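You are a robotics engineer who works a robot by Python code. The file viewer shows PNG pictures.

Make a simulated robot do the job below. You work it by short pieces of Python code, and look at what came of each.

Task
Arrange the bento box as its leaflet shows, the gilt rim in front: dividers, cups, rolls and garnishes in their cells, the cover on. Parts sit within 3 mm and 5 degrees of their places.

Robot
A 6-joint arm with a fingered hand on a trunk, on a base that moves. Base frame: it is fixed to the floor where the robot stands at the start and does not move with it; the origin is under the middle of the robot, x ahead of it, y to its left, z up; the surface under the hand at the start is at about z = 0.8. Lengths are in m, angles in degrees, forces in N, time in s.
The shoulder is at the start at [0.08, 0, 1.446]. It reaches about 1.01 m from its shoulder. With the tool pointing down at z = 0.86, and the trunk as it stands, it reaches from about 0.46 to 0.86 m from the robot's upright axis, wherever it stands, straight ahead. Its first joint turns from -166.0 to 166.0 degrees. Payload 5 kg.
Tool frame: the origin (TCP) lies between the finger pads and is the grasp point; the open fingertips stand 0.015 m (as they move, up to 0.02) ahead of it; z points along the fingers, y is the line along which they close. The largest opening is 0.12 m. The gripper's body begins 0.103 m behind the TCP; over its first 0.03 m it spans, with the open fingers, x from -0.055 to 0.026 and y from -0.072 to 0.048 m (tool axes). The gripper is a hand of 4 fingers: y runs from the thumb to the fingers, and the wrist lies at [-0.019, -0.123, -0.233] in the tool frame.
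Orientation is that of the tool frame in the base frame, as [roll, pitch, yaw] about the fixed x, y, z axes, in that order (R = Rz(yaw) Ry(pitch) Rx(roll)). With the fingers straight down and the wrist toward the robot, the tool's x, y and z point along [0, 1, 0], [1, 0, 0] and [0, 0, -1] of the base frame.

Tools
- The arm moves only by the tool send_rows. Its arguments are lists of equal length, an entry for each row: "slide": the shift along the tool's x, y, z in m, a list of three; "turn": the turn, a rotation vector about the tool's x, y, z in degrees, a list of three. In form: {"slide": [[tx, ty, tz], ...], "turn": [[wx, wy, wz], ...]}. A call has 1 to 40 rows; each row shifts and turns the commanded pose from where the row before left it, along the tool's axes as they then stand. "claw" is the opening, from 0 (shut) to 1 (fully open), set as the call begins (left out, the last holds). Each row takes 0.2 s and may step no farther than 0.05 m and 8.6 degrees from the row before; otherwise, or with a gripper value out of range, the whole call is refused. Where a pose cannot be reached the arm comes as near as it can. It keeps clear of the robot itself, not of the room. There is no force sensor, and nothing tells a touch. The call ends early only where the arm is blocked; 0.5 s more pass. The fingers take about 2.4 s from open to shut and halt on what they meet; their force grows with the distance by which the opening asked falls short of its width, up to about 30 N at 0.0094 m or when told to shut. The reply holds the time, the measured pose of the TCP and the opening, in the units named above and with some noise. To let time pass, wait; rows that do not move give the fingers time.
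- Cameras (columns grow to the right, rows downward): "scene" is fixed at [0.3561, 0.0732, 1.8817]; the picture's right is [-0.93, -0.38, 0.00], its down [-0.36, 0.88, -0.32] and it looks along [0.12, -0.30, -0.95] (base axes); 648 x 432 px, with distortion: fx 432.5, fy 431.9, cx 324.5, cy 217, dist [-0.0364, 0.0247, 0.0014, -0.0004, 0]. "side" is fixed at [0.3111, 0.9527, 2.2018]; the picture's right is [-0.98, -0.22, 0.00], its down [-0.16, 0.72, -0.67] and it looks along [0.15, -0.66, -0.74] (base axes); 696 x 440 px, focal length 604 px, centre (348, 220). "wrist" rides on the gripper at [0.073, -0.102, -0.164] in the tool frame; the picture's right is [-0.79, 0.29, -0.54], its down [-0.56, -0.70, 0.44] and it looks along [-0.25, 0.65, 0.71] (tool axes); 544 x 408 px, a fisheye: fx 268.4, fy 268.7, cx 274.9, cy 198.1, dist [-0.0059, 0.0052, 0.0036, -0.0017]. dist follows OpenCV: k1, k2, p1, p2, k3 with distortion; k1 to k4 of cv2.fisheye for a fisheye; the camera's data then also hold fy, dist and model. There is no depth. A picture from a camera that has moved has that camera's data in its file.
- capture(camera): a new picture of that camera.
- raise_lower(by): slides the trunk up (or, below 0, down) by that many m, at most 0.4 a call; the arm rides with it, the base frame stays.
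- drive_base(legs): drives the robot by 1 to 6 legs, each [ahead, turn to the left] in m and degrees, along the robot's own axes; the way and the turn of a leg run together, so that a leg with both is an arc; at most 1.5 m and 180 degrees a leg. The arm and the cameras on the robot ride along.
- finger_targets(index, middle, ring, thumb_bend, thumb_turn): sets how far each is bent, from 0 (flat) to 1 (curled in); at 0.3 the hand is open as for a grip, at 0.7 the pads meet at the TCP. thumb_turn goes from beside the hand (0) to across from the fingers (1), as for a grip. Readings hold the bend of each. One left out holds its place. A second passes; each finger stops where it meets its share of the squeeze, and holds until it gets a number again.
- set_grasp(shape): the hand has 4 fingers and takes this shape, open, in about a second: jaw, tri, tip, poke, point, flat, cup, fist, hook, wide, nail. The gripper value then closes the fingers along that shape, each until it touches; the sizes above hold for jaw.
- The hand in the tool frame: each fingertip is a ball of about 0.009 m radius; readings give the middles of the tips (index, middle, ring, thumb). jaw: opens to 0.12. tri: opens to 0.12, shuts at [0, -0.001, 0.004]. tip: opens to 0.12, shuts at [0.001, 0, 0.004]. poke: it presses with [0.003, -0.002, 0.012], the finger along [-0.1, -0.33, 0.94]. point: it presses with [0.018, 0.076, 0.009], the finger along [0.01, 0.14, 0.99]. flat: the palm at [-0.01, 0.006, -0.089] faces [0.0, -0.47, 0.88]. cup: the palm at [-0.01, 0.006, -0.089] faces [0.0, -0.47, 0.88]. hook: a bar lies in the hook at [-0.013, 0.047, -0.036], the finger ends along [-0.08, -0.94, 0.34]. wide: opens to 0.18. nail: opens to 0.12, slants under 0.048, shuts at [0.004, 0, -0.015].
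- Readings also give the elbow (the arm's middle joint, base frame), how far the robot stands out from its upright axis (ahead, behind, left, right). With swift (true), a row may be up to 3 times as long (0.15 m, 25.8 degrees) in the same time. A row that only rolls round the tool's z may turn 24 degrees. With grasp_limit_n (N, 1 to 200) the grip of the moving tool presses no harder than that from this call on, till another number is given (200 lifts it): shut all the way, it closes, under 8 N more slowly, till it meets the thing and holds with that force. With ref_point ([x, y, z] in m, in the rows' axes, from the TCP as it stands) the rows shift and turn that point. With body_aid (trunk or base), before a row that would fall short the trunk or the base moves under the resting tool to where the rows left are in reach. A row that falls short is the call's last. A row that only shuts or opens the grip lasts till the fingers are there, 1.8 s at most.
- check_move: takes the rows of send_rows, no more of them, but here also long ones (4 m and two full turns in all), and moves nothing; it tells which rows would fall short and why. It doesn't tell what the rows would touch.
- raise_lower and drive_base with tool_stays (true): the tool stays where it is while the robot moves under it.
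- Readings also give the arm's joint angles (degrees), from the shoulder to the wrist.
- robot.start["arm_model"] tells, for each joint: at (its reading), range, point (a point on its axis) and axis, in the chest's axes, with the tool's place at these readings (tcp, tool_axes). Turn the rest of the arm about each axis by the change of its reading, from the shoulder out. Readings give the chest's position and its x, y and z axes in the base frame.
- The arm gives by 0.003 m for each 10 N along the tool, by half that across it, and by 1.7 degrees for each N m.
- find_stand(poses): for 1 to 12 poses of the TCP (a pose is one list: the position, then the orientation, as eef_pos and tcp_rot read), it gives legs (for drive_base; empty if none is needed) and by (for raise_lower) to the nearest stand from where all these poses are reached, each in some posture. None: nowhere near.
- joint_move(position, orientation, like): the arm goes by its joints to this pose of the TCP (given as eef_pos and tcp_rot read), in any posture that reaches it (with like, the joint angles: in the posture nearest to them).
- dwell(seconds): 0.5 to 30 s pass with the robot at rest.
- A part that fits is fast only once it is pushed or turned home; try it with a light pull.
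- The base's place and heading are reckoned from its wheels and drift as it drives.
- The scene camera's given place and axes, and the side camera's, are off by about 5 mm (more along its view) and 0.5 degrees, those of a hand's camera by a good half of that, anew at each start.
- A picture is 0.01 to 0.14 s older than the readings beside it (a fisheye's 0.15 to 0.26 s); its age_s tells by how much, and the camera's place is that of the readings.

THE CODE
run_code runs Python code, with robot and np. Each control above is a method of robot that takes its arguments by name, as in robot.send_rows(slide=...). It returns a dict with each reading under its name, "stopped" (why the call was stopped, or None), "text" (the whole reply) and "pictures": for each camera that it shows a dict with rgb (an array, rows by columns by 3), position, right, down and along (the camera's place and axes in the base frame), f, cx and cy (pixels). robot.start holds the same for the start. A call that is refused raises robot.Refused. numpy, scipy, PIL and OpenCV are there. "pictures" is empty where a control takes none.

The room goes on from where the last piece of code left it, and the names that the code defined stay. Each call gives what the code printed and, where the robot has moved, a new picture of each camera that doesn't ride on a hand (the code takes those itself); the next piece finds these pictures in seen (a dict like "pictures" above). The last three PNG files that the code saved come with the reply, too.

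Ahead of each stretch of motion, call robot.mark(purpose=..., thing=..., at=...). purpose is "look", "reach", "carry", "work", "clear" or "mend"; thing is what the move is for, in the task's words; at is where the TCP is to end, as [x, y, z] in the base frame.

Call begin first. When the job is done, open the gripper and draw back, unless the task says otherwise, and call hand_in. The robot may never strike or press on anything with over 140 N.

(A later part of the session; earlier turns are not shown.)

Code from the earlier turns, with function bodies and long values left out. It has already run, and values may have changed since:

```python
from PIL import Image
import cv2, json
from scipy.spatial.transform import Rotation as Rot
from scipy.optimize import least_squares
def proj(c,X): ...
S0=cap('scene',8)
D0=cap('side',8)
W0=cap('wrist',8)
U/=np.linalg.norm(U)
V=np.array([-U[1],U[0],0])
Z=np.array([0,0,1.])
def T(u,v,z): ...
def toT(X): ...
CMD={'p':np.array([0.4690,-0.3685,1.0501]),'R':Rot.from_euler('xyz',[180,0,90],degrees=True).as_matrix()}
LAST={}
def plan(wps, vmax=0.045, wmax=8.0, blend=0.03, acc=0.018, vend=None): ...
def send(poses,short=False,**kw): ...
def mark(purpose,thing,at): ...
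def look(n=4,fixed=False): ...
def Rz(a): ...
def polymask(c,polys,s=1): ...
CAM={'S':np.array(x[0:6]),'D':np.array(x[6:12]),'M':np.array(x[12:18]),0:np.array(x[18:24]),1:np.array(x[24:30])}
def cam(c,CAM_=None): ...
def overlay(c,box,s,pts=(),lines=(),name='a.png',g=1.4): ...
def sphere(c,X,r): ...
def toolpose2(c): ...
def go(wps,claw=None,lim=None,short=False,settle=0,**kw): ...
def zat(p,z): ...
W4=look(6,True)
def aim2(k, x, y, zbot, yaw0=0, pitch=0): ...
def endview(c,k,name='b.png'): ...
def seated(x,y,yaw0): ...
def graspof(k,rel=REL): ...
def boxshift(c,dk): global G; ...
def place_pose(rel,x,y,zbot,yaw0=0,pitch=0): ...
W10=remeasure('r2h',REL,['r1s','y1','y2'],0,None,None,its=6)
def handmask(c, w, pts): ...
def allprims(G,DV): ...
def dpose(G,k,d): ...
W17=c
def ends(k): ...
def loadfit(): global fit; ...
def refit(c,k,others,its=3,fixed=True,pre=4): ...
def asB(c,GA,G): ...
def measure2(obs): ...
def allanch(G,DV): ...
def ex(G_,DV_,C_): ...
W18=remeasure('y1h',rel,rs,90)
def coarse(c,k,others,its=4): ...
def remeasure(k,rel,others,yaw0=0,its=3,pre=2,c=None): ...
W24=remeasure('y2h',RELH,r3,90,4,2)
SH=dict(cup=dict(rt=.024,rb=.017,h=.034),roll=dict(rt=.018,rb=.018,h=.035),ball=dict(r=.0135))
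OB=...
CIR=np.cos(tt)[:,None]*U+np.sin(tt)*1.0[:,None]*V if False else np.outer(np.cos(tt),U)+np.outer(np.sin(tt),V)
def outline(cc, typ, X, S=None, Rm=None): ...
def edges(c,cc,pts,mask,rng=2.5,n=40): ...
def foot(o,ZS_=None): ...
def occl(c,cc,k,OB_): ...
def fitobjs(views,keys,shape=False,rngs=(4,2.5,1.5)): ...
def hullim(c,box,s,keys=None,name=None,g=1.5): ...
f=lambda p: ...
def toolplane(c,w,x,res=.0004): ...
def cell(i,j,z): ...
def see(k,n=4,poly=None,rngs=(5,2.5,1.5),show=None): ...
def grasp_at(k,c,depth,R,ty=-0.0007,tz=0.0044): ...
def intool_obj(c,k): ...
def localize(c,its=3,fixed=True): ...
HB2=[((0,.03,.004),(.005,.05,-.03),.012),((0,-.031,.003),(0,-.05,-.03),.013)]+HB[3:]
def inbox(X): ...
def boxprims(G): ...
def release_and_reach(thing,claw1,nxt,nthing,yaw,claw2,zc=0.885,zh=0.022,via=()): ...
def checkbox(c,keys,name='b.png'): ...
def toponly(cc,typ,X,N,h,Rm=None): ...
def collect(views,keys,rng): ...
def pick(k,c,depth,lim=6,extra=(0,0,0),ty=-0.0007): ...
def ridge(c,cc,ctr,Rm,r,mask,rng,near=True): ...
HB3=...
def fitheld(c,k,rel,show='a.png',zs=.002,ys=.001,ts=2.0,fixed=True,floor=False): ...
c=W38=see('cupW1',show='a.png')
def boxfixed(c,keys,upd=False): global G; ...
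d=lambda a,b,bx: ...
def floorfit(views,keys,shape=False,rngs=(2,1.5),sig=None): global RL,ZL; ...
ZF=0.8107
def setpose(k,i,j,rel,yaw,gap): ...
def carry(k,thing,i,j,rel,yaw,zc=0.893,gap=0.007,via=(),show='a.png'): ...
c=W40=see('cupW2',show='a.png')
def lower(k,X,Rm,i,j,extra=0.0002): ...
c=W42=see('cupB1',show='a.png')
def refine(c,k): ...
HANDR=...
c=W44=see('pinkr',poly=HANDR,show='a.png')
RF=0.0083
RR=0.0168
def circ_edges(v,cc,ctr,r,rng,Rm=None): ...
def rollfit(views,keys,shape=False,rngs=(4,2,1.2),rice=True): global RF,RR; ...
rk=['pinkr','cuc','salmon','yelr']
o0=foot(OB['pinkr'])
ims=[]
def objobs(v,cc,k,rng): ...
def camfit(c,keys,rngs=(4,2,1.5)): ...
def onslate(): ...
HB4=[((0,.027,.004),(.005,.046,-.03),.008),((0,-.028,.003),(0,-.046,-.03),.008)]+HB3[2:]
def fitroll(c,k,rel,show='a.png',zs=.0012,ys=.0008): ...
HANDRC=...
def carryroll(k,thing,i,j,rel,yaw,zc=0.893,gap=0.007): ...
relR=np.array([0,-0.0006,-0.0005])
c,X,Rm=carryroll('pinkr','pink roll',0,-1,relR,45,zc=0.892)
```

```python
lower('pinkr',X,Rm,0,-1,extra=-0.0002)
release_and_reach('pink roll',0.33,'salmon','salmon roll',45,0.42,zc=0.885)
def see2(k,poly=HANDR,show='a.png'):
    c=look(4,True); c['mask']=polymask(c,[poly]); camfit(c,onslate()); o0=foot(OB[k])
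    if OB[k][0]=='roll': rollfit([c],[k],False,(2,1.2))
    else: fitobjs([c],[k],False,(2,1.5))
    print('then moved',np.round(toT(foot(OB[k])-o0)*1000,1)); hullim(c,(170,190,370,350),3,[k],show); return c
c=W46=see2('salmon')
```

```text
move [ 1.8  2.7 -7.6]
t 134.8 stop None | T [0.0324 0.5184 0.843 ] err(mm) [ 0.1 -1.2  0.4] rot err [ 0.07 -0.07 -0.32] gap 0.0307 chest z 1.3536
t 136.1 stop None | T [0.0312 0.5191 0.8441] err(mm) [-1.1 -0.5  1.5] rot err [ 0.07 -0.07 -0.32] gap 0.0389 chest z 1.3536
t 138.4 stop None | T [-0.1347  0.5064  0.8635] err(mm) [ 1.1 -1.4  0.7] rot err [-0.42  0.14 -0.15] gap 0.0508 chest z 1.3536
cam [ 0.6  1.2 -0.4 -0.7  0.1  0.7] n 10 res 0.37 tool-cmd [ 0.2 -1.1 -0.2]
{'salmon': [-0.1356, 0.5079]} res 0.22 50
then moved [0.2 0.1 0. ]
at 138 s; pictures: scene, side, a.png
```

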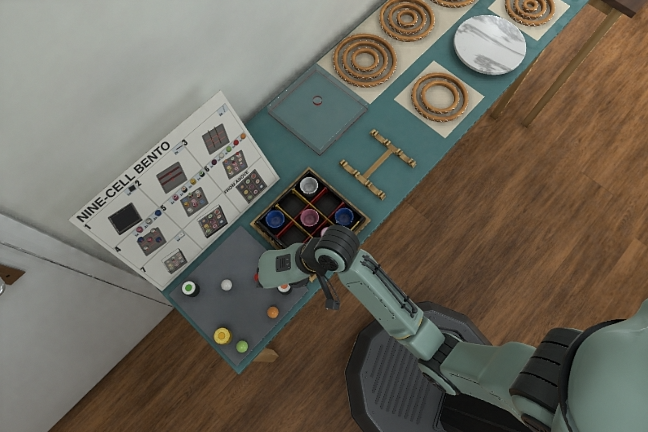

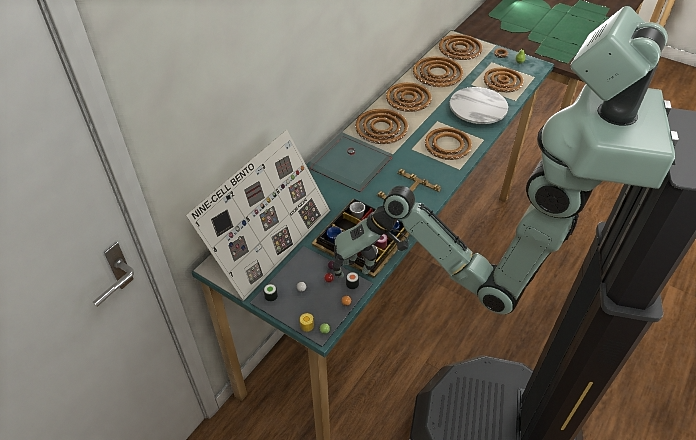

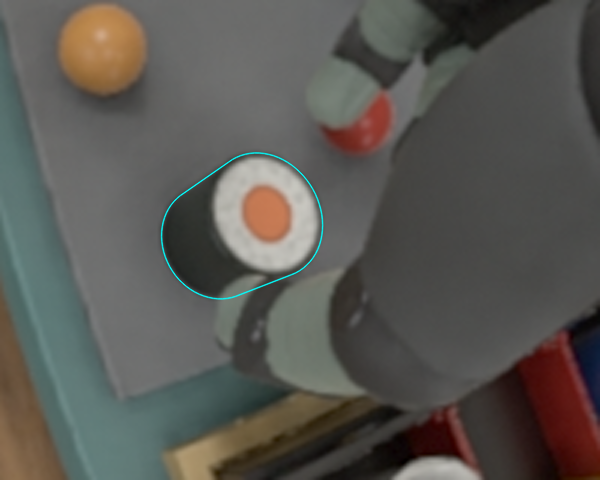

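```python
r=pick('salmon',c,0.0042,lim=5)
relR=np.array([0.0005,-0.0007,-0.001])
c,X,Rm=carryroll('salmon','salmon roll',1,0,relR,45,zc=0.893); W47=c
OB['pinkr'][3]=ZF; rollfit([c,c['S'],c['D']],['pinkr'],False,(3,1.5)); print(np.round(inbox(foot(OB['pinkr']))*1000,1))
```

```text
t 139.6 stop None | T [-0.1362  0.5086  0.8425] err(mm) [ 0.1 -0.9  1.4] rot err [-0.42  0.14 -0.15] gap 0.0508 chest z 1.3536
t 141.3 stop None | T [-0.1364  0.5084  0.8429] err(mm) [-0.1 -1.1  1.8] rot err [-0.42  0.14 -0.15] gap 0.0317 chest z 1.3536
   tips [[0.0005, 0.023, 0.006], [-0.0115, -0.0038, -0.0618], [-0.0333, -0.0083, -0.0716], [-0.0002, -0.0274, 0.0037]] q [20.0, 0.7, 0.0, 117.5, 24.7, -89.8, -37.4]
t 144.5 stop None | T [0.0941 0.5775 0.8494] err(mm) [ 0.4 -1.2 -0.3] rot err [ 0.07  0.21 -0.08] gap 0.0302 chest z 1.3536
   tips [[0.0008, 0.0243, 0.005], [-0.011, -0.0037, -0.0668], [-0.0339, -0.0066, -0.076], [-0.0002, -0.0274, 0.0037]] q [48.5, 17.1, 0.0, 97.1, 35.5, -99.0, -61.2]
box [0.0314, 0.5787, -0.5248] cam [ 0.5  1.5 -0.2  0.   0.1  0.9] rms 0.7 42
salmon foot in box (mm) [ 63.   -3.  814.5] top [62.9 -2.2] tilt [-1.4 -0.2] top in tool [ 0.3 -1.6  0.5] n [18, 25, 12, 7, 11, 8] res 0.14
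{'pinkr': [0.031, 0.5173]} res 0.23 116
[  0.2 -61.4 810.7]
at 145 s; pictures: scene, side, a.png
```

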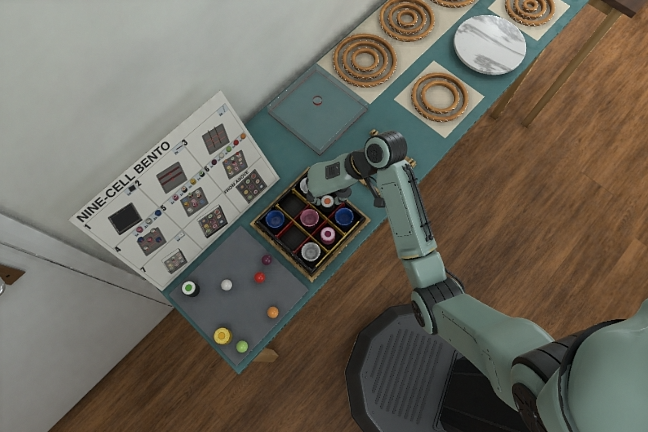

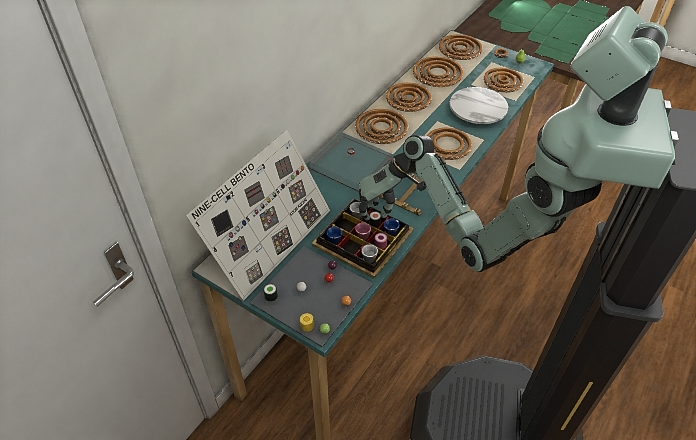

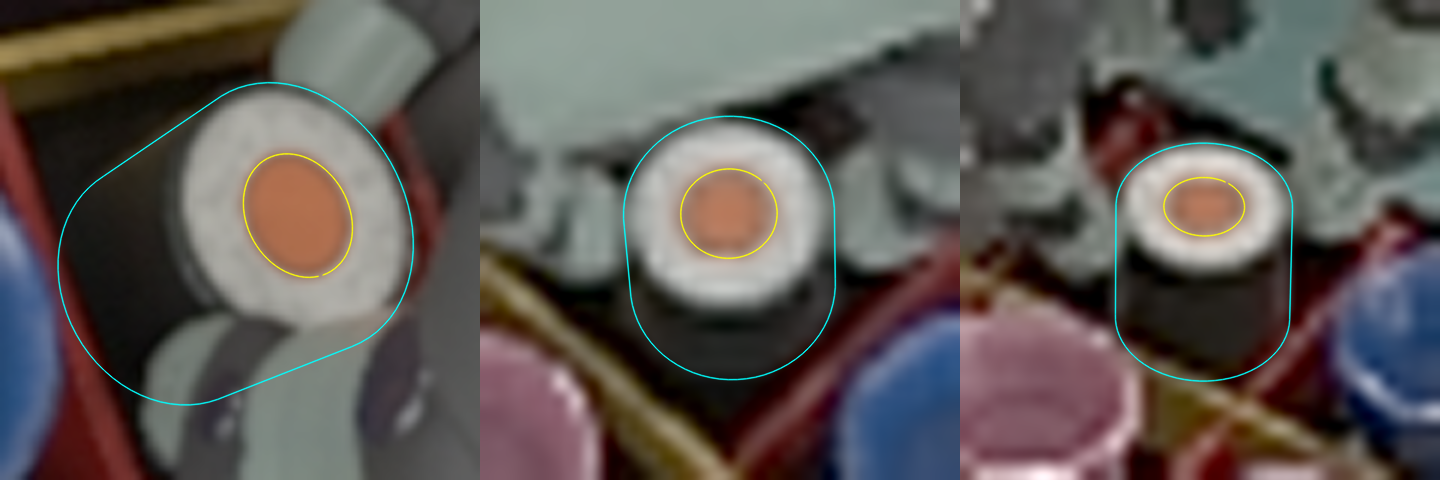

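```python
lower('salmon',X-V*0+T(0,0.0003,0),Rm,1,0,extra=0.0005)
release_and_reach('salmon roll',0.33,'yelr','yellow roll',52,0.42,zc=0.885)
c=W48=see2('yelr')
```

```text
move [-0.6  2.  -4.3]
t 145.3 stop None | T [0.0933 0.5803 0.8444] err(mm) [ 0.2 -0.4 -1.1] rot err [ 0.07  0.21 -0.08] gap 0.0302 chest z 1.3536
t 146.8 stop None | T [0.0934 0.5801 0.8447] err(mm) [ 0.3 -0.6 -0.8] rot err [ 0.14  0.14 -0.08] gap 0.0372 chest z 1.3536
t 150.2 stop None | T [-0.3201  0.5335  0.8633] err(mm) [-0.2  0.6  0.5] rot err [-0.26 -0.17 -0.25] gap 0.0456 chest z 1.3536
cam [ 0.2  0.2  0.2 -2.5  0.3  0.2] n 6 res 0.63 tool-cmd [ 1.  -0.2  0.5]
{'yelr': [-0.3191, 0.5336]} res 0.66 49
then moved [0.9 0.7 0. ]
at 150 s; pictures: scene, side, a.png
```

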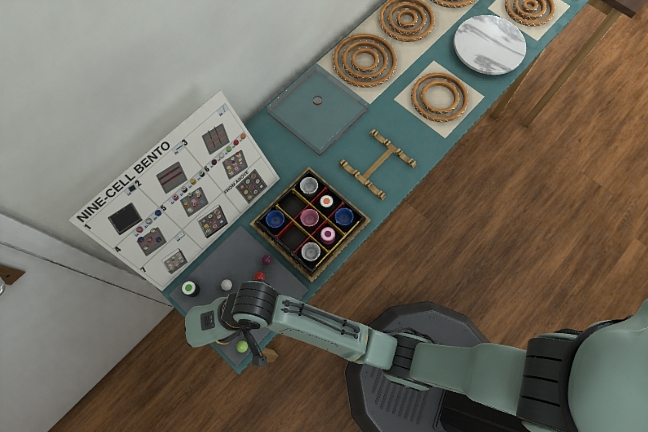

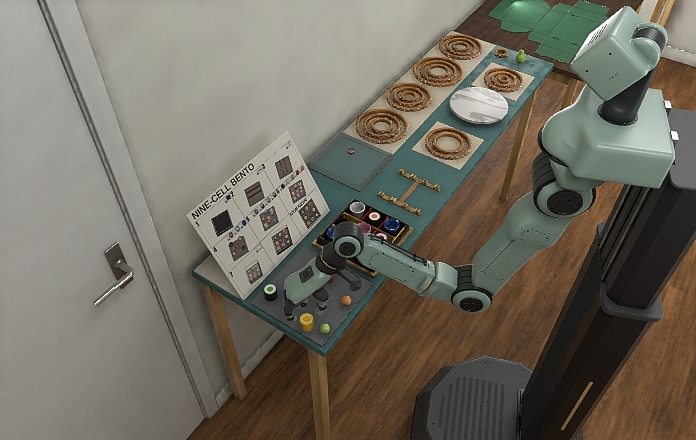

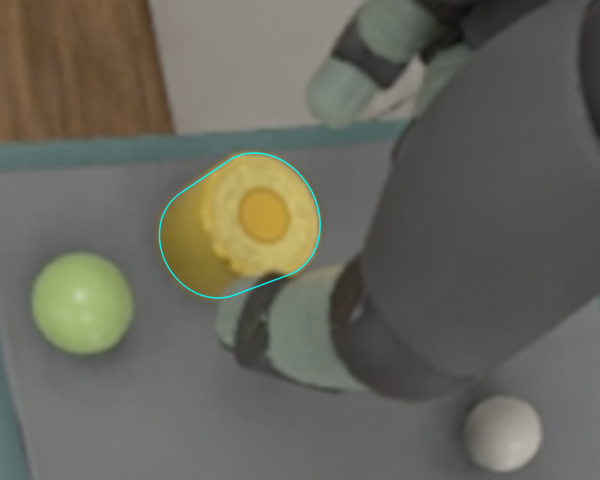

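```python
r=pick('yelr',c,0.0048,lim=5,extra=(-0.0003,0,0))
c,X,Rm=carryroll('yelr','yellow roll',-1,0,relR,45,zc=0.890); W49=c
OB['salmon'][3]=ZF; rollfit([c['S'],c['D']],['salmon'],False,(3,1.5)); print(np.round(inbox(foot(OB['salmon']))*1000,1))
```

```text
t 151.3 stop None | T [-0.3204  0.5339  0.8399] err(mm) [ 0.6 -0.4 -0.2] rot err [-0.26 -0.17 -0.25] gap 0.0456 chest z 1.3536
t 152.6 stop None | T [-0.3203  0.5337  0.8398] err(mm) [ 0.6 -0.6 -0.3] rot err [-0.26 -0.17 -0.25] gap 0.0318 chest z 1.3536
   tips [[0.0008, 0.0227, 0.0046], [-0.011, -0.0045, -0.0604], [-0.0326, -0.0087, -0.0695], [-0.0003, -0.0278, 0.0045]] q [-3.6, 11.0, 0.0, 104.3, 16.1, -82.0, -24.5]
t 156.0 stop None | T [-0.0304  0.5783  0.8493] err(mm) [ 0.7 -1.9 -0.4] rot err [-0.21 -0.07 -0.33] gap 0.0295 chest z 1.3536
   tips [[0.0011, 0.0239, 0.005], [-0.0112, -0.0038, -0.0661], [-0.0331, -0.0074, -0.0759], [-0.0003, -0.0278, 0.0045]] q [33.9, 11.6, 0.0, 105.2, 30.3, -94.0, -48.5]
box [0.0314, 0.579, -0.3326] cam [ 0.  -0.8  0.1 -1.   0.2 -0.3] rms 0.72 29
yelr foot in box (mm) [-62.5  -3.1 819.9] top [-62.5  -5.2] tilt [3.6 0. ] top in tool [ 2.9 -2.5 -3.7] n [21, 23, 11, 6, 11, 9] res 0.47
{'salmon': [0.0937, 0.5781]} res 0.0 2
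[ 62.3  -0.5 810.7]
at 156 s; pictures: scene, side, a.png
```

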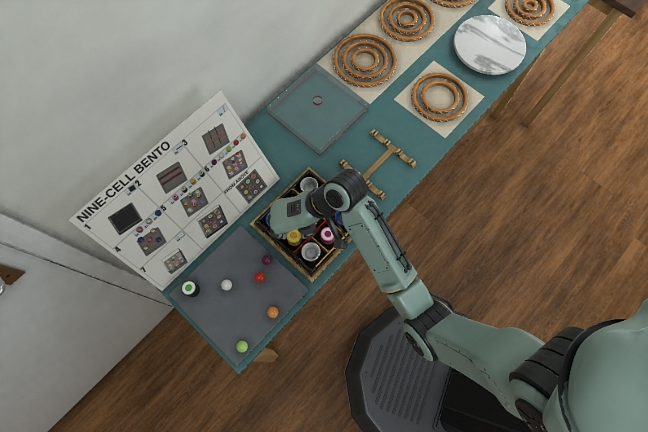

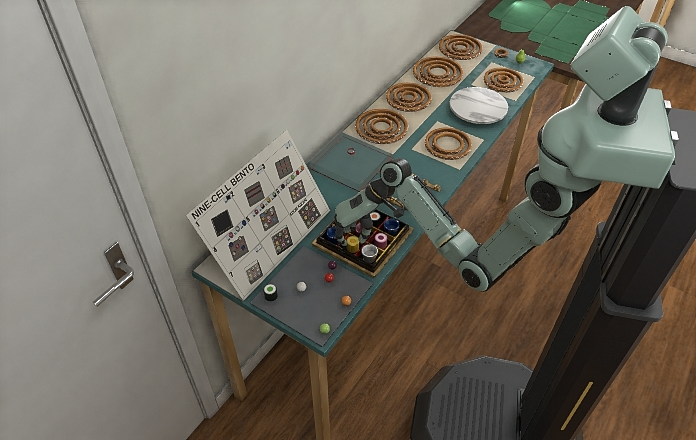

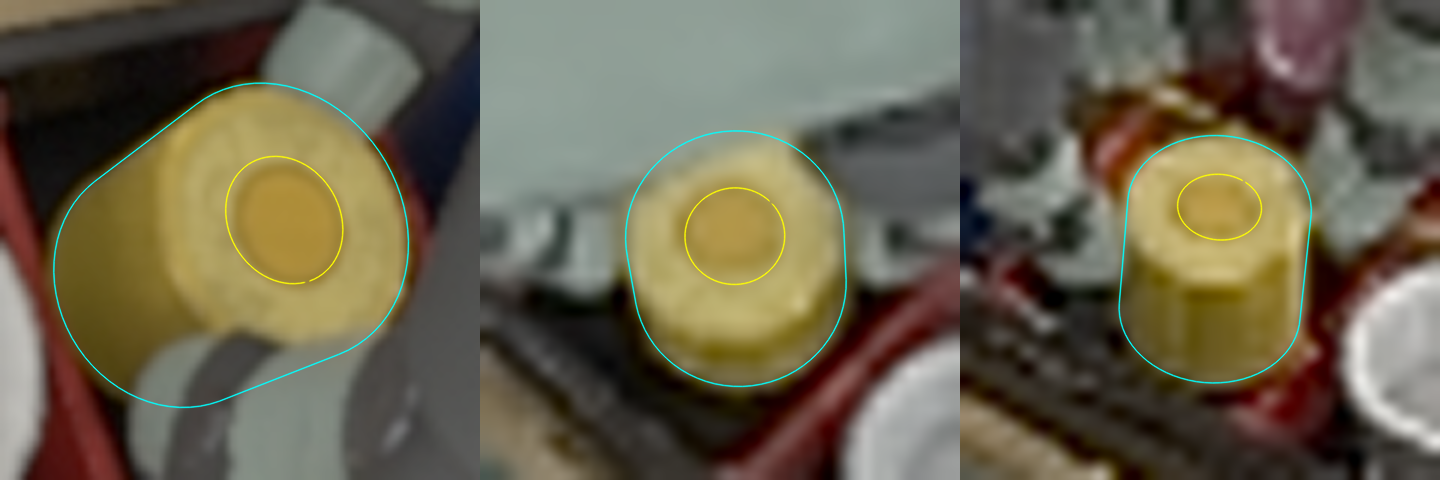

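```python
c=look(8,True); c['mask']=polymask(c,[HANDRC]); localize(c); X,Rm=fitroll(c,'yelr',relR)
Image.fromarray(cv2.resize(c['rgb'],None,fx=2,fy=2,interpolation=cv2.INTER_CUBIC)).save('b.png')
```

```text
box [0.0314, 0.5788, -0.3198] cam [-0.2 -0.8 -0.  -1.1  0.1 -0.4] rms 0.72 29
yelr foot in box (mm) [-62.4  -3.  819.7] top [-62.4  -5. ] tilt [ 3.5 -0. ] top in tool [ 2.8 -2.5 -3.5] n [21, 22, 11, 6, 10, 9] res 0.52
Traceback (most recent call last):
  File "code95", line 2, in <module>
    Image.fromarray(cv2.resize(c['rgb'],None,fx=2,fy=2,interpolation=cv2.INTER_CUBIC)).save('b.png')
    ~~~~~~~~~~~~~~~^^^^^^^^^^^^^^^^^^^^^^^^^^^^^^^^^^^^^^^^^^^^^^^^^^^^^^^^^^^^^^^^^^^
TypeError: Cannot handle this data type: (1, 1, 3), <f8
at 156 s; pictures: a.png
```

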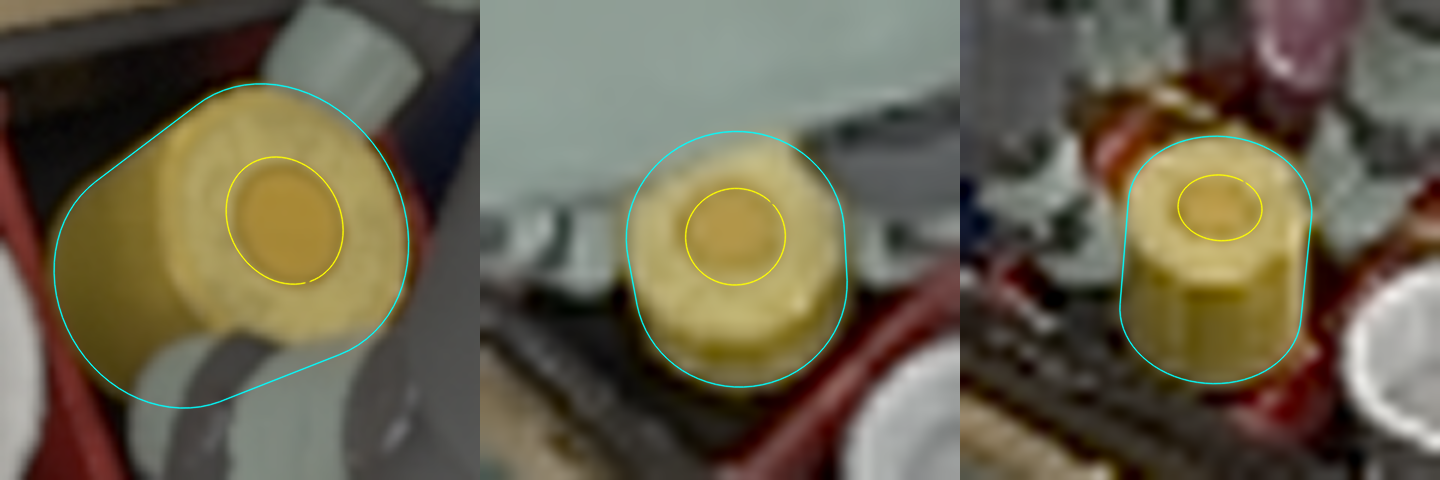

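```python
print(RF,RR); RF0=RF; RF=0.0072
X,Rm=fitroll(c,'yelr',relR,zs=.0002); RF=RF0
def save(im,name,s=2,g=1.0): Image.fromarray(np.clip(cv2.resize(np.asarray(im,np.float32),None,fx=s,fy=s,interpolation=cv2.INTER_CUBIC)*g,0,255).astype(np.uint8)).save(name)
save(c['rgb'],'b.png',2,1.5)
```

```text
0.00822405849302303 0.016589789643115298
yelr foot in box (mm) [-63.1   2.  817.7] top [-63.   -3.5] tilt [9.6 0.2] top in tool [ 2.2 -1.  -1.1] n [18, 23, 11, 6, 12, 9] res 0.43
at 156 s; pictures: a.png, b.png
```

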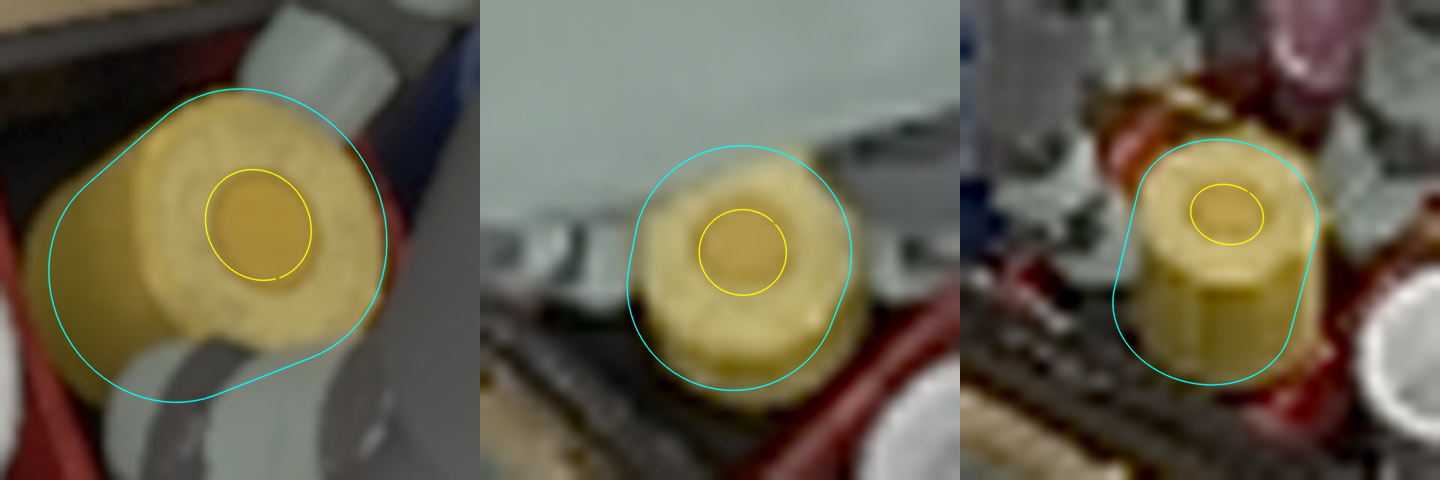

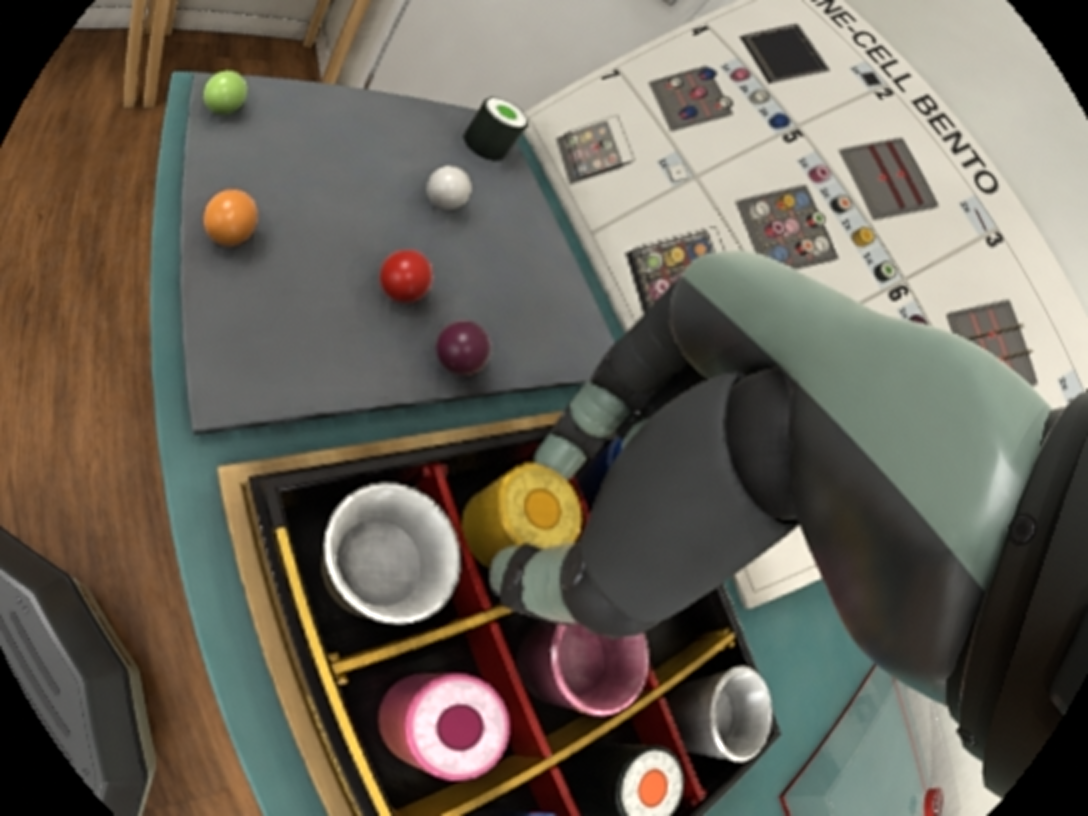

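```python
d=T(0.0003,0.0033,-0.0070)
mark('carry','yellow roll',CMD['p']+d)
go([(CMD['p']+d*[1,1,.3],CMD['R']),(CMD['p']+d,CMD['R'])],vmax=.004,acc=.003,blend=.002,short=True)
OB['yelr']=['roll',*toT(cell(-1,0,ZF))]
release_and_reach('yellow roll',0.33,'cuc','cucumber roll',45,0.42,zc=0.885)
c=see2('cuc'); save(c['rgb'],'b.png',2,1.3)
```

```text
t 157.2 stop None | T [-0.0306  0.5832  0.8438] err(mm) [ 0.2 -0.2  1.1] rot err [-0.14  0.   -0.33] gap 0.0295 chest z 1.3536
t 158.7 stop None | T [-0.0306  0.5829  0.844 ] err(mm) [ 0.2 -0.5  1.3] rot err [-0.14  0.   -0.33] gap 0.0397 chest z 1.3536
t 161.5 stop None | T [-0.2962  0.6751  0.863 ] err(mm) [0.9 0.4 0.2] rot err [-0.07 -0.07 -0.35] gap 0.051 chest z 1.3536
cam [-0.4  0.8 -3.4 -0.2  0.1 -1.3] n 4 res 0.56 tool-cmd [ 1.7 -1.7  1.4]
{'cuc': [-0.2966, 0.6748]} res 0.13 49
then moved [0.5 0.1 0. ]
at 162 s; pictures: scene, side, a.png, b.png
```

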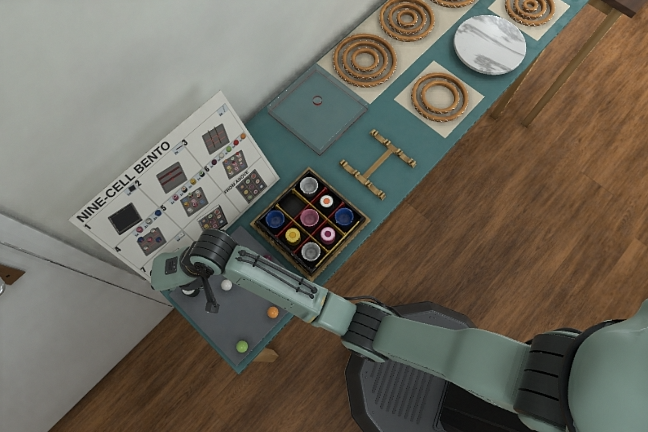

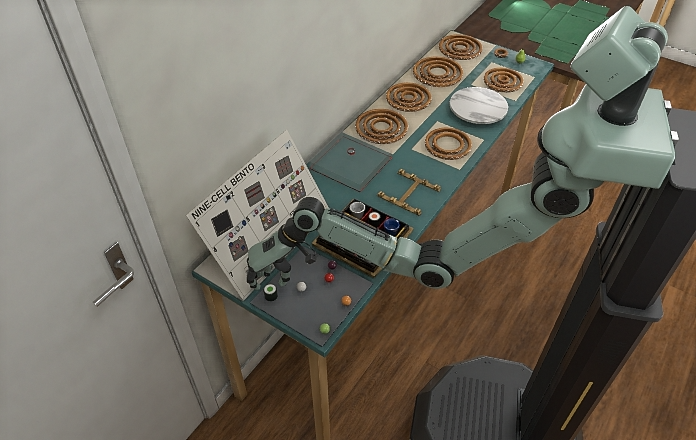

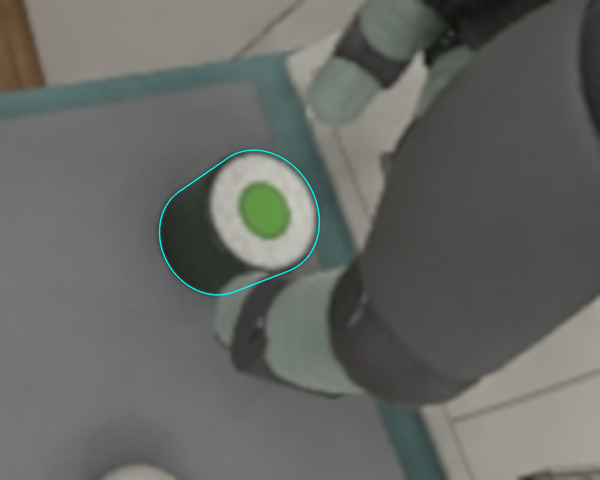

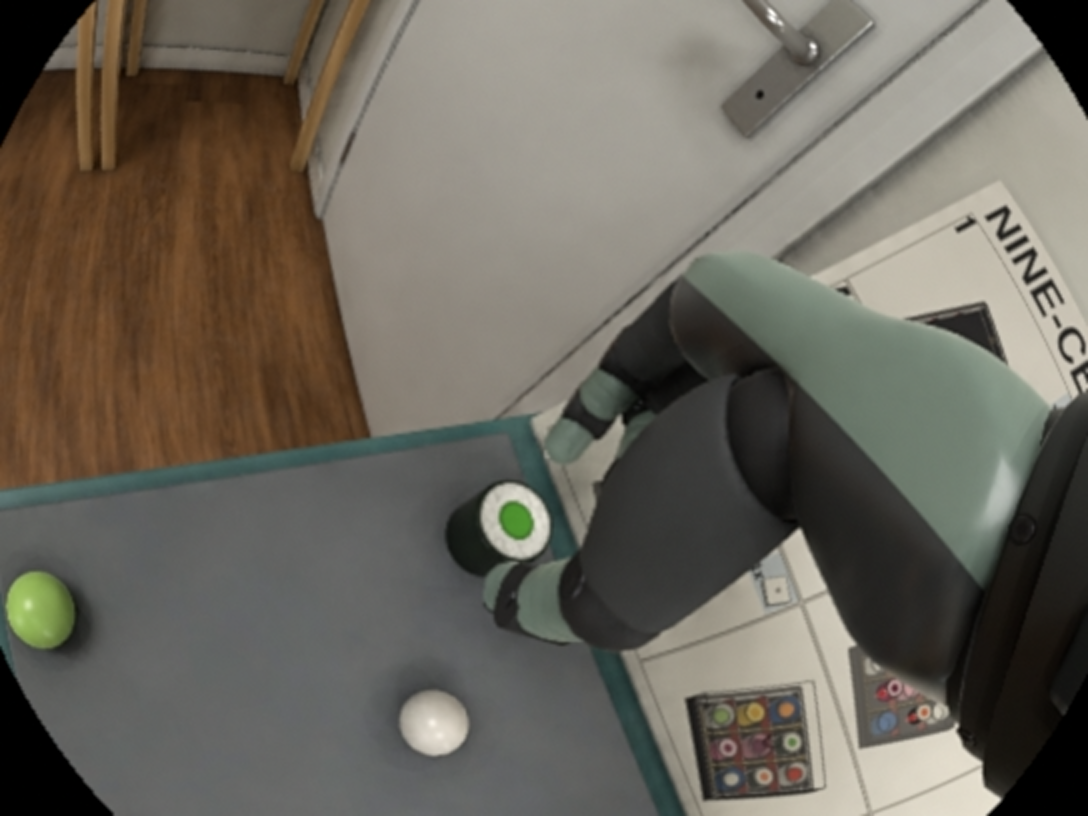

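```python
cS=c
pick('cuc',c,0.0045,lim=5); zpick=CMD['p'][2]; print(zpick)
c,X,Rm=carryroll('cuc','cucumber roll',0,1,relR,45,zc=0.893); save(c['rgb'],'b.png',2,1.3)
```

```text
t 162.6 stop None | T [-0.2991  0.6762  0.8408] err(mm) [-0.3 -0.8  0.8] rot err [-0.07 -0.07 -0.45] gap 0.051 chest z 1.3536
t 164.3 stop None | T [-0.2991  0.6763  0.8411] err(mm) [-0.4 -0.7  1.1] rot err [-0.   -0.14 -0.45] gap 0.0319 chest z 1.3536
   tips [[0.0016, 0.0231, 0.0048], [-0.0112, -0.0039, -0.063], [-0.0332, -0.0078, -0.0714], [-0.0003, -0.0273, 0.0026]] q [3.3, 27.0, 0.0, 80.2, 16.4, -74.0, -26.6]
0.8399672631009345
t 167.9 stop None | T [0.0323 0.6411 0.8509] err(mm) [ 0.7 -0.9  1.2] rot err [-0.07 -0.07 -0.13] gap 0.0318 chest z 1.3536
   tips [[0.0016, 0.0231, 0.0048], [-0.0115, -0.002, -0.0668], [-0.033, -0.0067, -0.0758], [-0.0003, -0.0273, 0.0026]] q [39.1, 22.0, 0.0, 89.9, 32.3, -92.5, -55.6]
box [0.0314, 0.5787, -0.5059] cam [ 0.3 -0.7 -1.3  0.   0.7  0.1] rms 0.94 46
cuc foot in box (mm) [  1.6  60.1 817.6] top [ 1.2 60.9] tilt [-1.3 -0.7] top in tool [ 0.4 -1.4 -0.6] n [20, 25, 12, 7, 12, 8] res 0.23
at 168 s; pictures: scene, side, a.png, b.png
```

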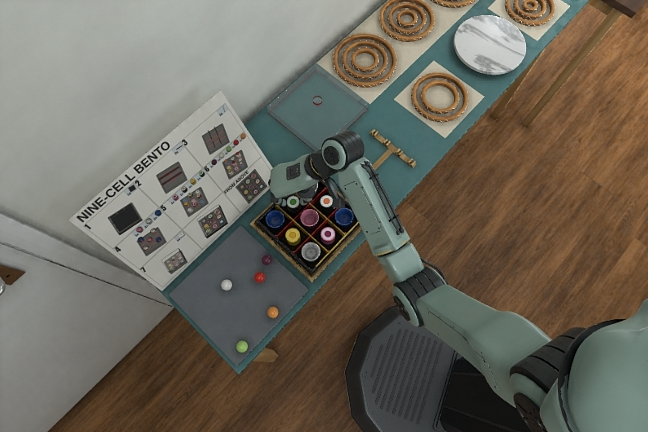

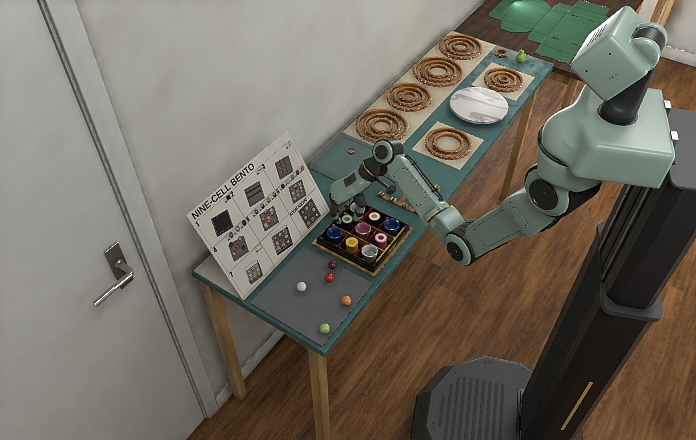

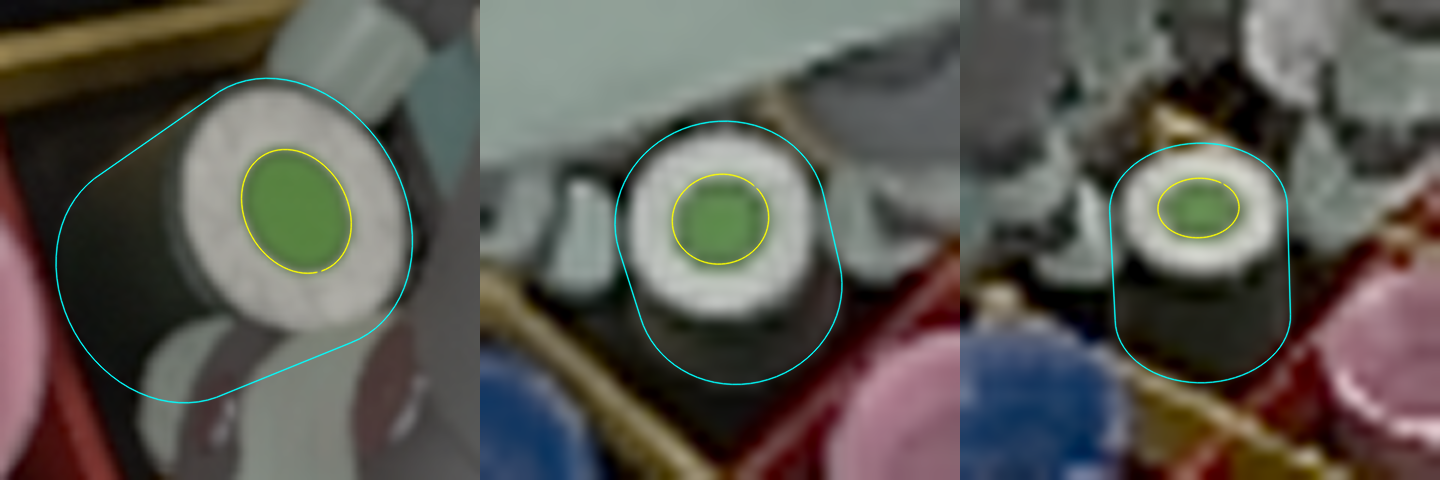

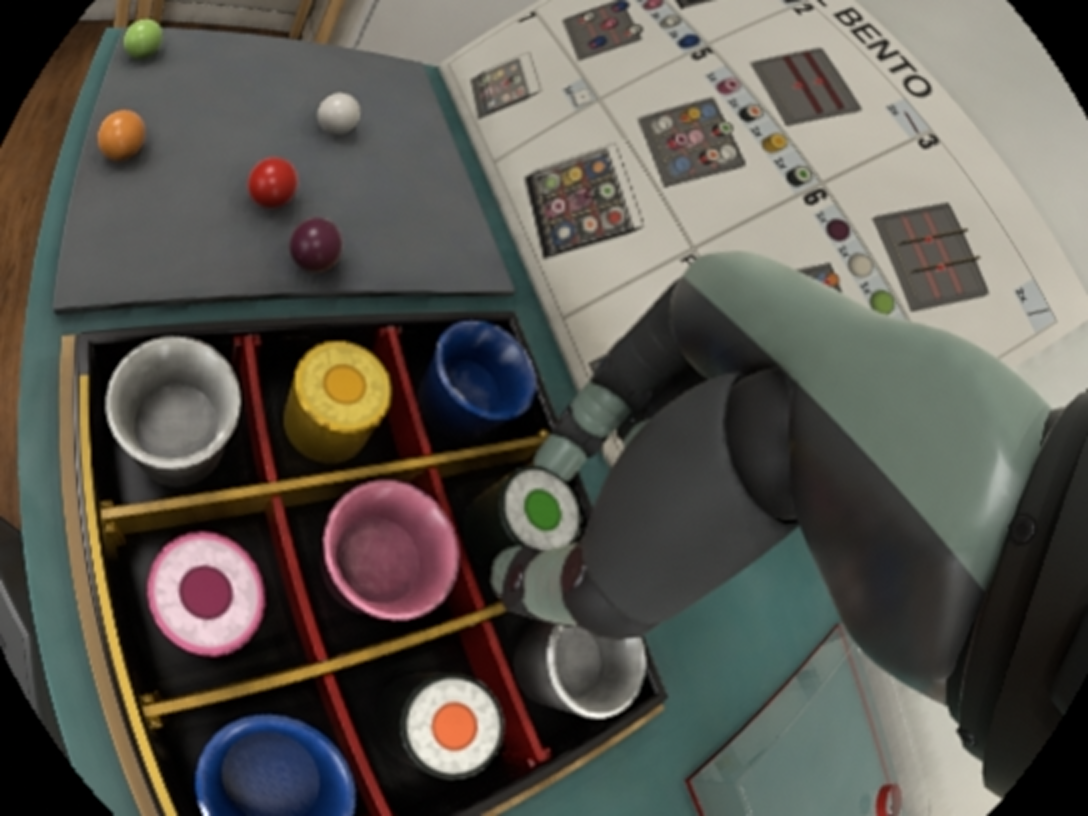

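```python
cC=c; Xc,Rmc=X,Rm
for v in (c['S'],c['D']): v['mask']=handmask(v,c,HB4)
floorfit([c,c['S'],c['D']],['cupB1','cupW2','cupP','cupB2','cupW1'])
rollfit([c,c['S'],c['D']],['yelr','salmon','pinkr'],False,(3,1.5))
print({k:np.round(inbox(foot(OB[k]))[:2]*1000,1).tolist() for k in ['yelr','salmon','pinkr']})
hullim(c,(30,140,350,408),4,['cupB1','cupW2','cupP','cupB2','cupW1','yelr','salmon','pinkr'],'a.png')
```

```text
{'cupB1': [-62.2, 63.0], 'cupW2': [-61.6, -61.9], 'cupP': [-0.0, 1.2], 'cupB2': [61.5, -60.8], 'cupW1': [63.0, 63.4]} res 0.19 482
{'yelr': [-0.0306, 0.5806], 'salmon': [0.0938, 0.5789], 'pinkr': [0.031, 0.5172]} res 0.3 364
{'yelr': [-62.0, 1.3], 'salmon': [62.4, 0.7], 'pinkr': [0.2, -61.5]}
at 168 s; pictures: a.png
```

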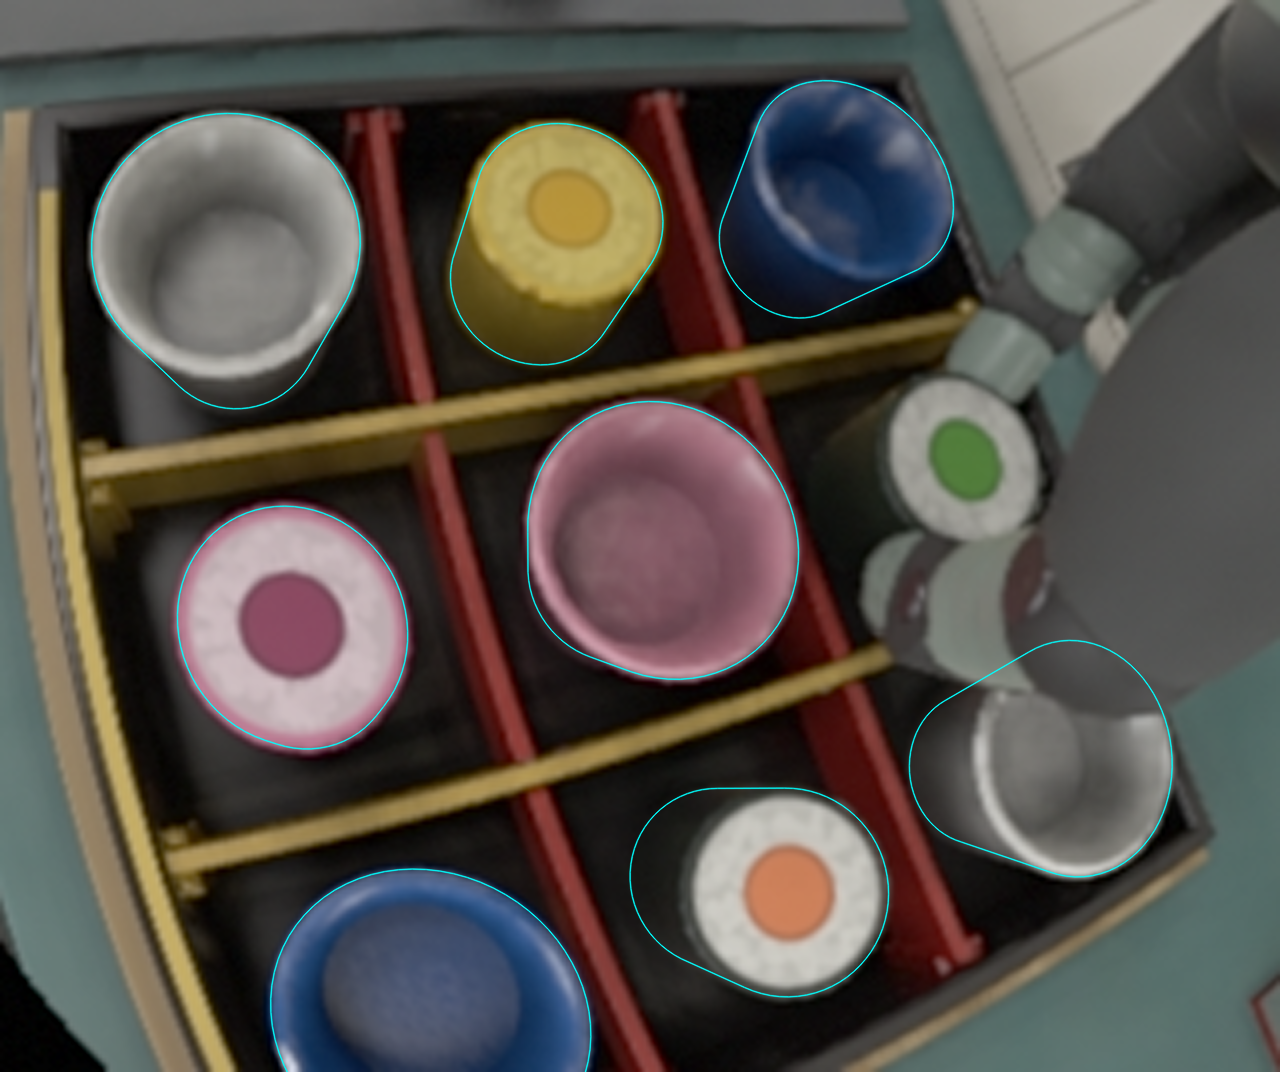

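```python
mark('carry','cucumber roll',CMD['p']-Z*.007)
lower('cuc',Xc,Rmc,0,1)
release_and_reach('cucumber roll',0.33,'purple','purple garnish',45,0.33,zc=0.880,zh=0.022)
c=see2('purple'); save(c['rgb'],'b.png',2,1.3)
```

```text
move [-1.3  1.5 -7.1]
t 169.0 stop None | T [0.0319 0.6434 0.8434] err(mm) [ 1.6 -0.1  0.7] rot err [ 0.07 -0.07 -0.13] gap 0.0319 chest z 1.3536
t 170.5 stop None | T [0.0318 0.6432 0.8431] err(mm) [ 1.5 -0.2  0.4] rot err [ 0.    0.   -0.13] gap 0.0389 chest z 1.3536
t 172.8 stop None | T [-0.1176  0.588   0.8566] err(mm) [-0.6 -0.7  1.2] rot err [-0.07 -0.07 -0.45] gap 0.0389 chest z 1.3536
cam [ 0.6  2.7 -2.4 -0.7 -0.1  0.5] n 5 res 0.42 tool-cmd [ 0.5 -1.7  0.9]
median resid px 0.17 n 26
then moved [-0.2 -0.1  0. ]
at 173 s; pictures: scene, side, a.png, b.png
```

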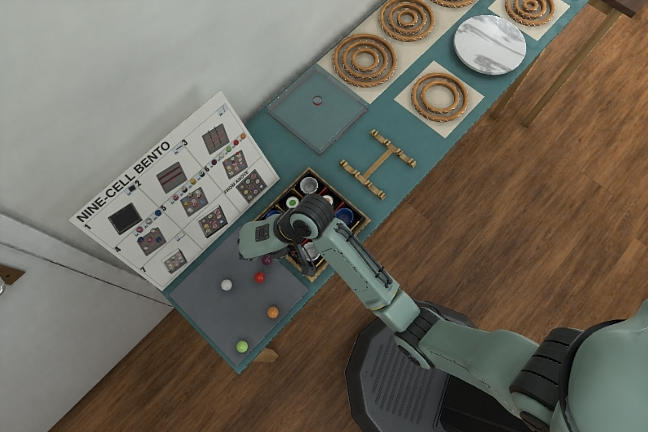

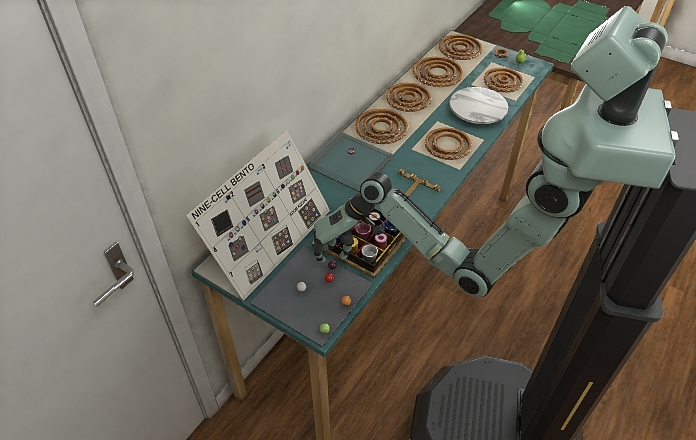

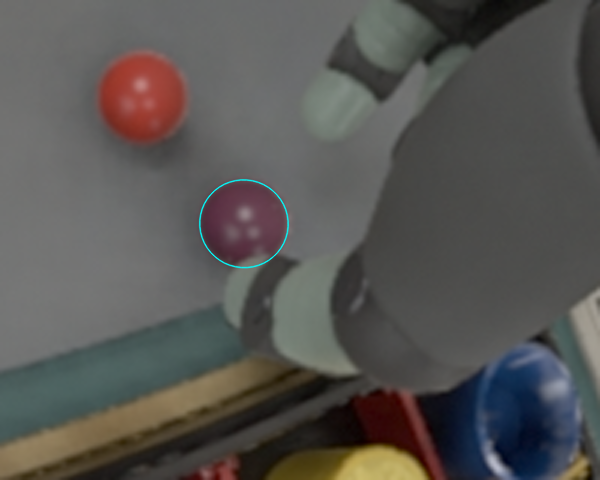

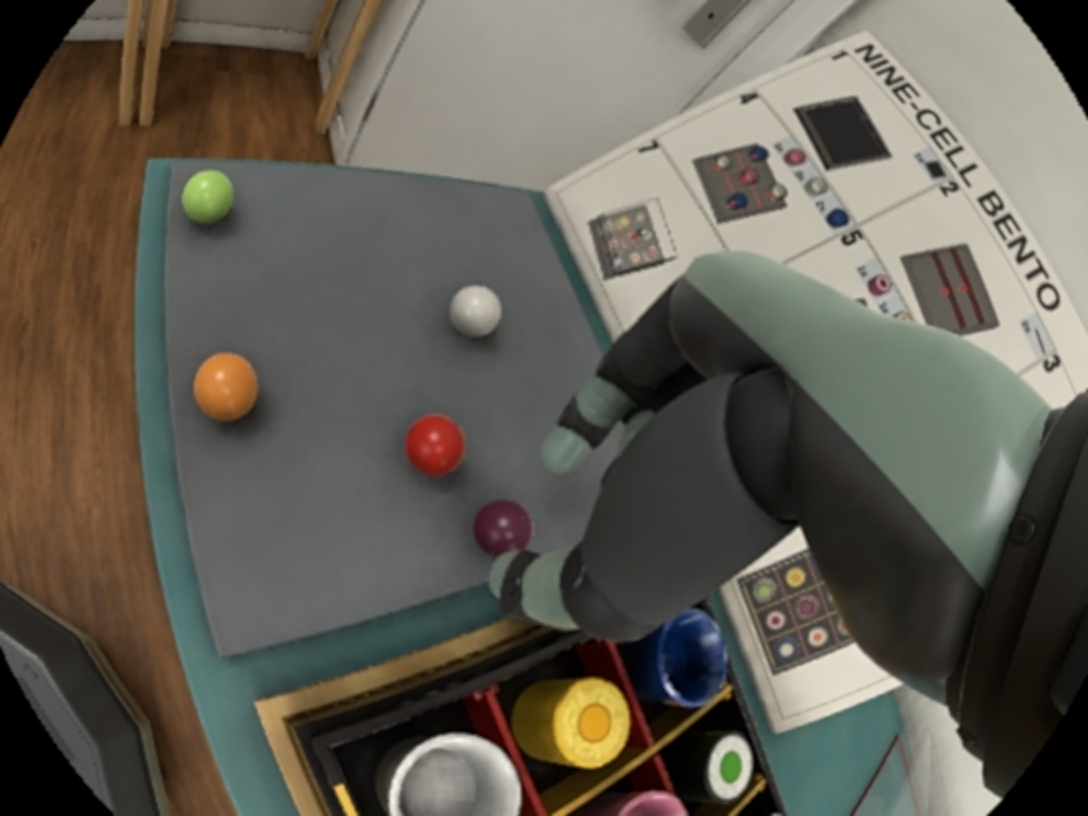

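```python
print(LAST.keys()); 
cP=c; ball0=foot(OB['purple'])+Z*SH['ball']['r']
r=pick('purple',c,0.0078,lim=3)
c=look(6,True); c['mask']=polymask(c,[HANDRC]); camfit(c,[k for k in onslate() if k!='purple'])
p2,R2=toolpose2(c); print('ball in tool if unmoved',np.round(R2.T@(ball0-p2)*1000,1))
hullim(c,(210,200,330,320),6,['purple'],'a.png')
```

```text
dict_keys(['stopped', 'text', 'time', 'eef_pos', 'tcp_rot', 'finger_gap', 'shape', 'bend', 'fingertips', 'joint angles', 'elbow', "joints allow a turn about the tool's z of", 'trunk travel left (down, up)', 'robot x, y, heading', 'stands out', 'chest position', 'chest axes'])
t 173.9 stop None | T [-0.1181  0.5902  0.8304] err(mm) [ 0.2 -0.6  0.9] rot err [-0.07 -0.07 -0.45] gap 0.0389 chest z 1.3536
t 175.4 stop None | T [-0.1176  0.5903  0.8315] err(mm) [ 0.6 -0.4  2. ] rot err [ 0.07 -0.07 -0.45] gap 0.0134 chest z 1.3536
   tips [[0.0018, 0.016, 0.0061], [-0.011, -0.0051, -0.0605], [-0.0328, -0.0089, -0.0698], [0.0003, -0.0203, 0.0044]] q [22.4, 10.9, 0.0, 102.7, 25.7, -86.4, -41.3]
cam [-0.5  1.6  0.5 -0.5 -0.1  0.7] n 4 res 0.5 tool-cmd [ 1.3 -1.4  0.7]
ball in tool if unmoved [ 0.7 -0.4  9.7]
at 175 s; pictures: scene, side, a.png
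```

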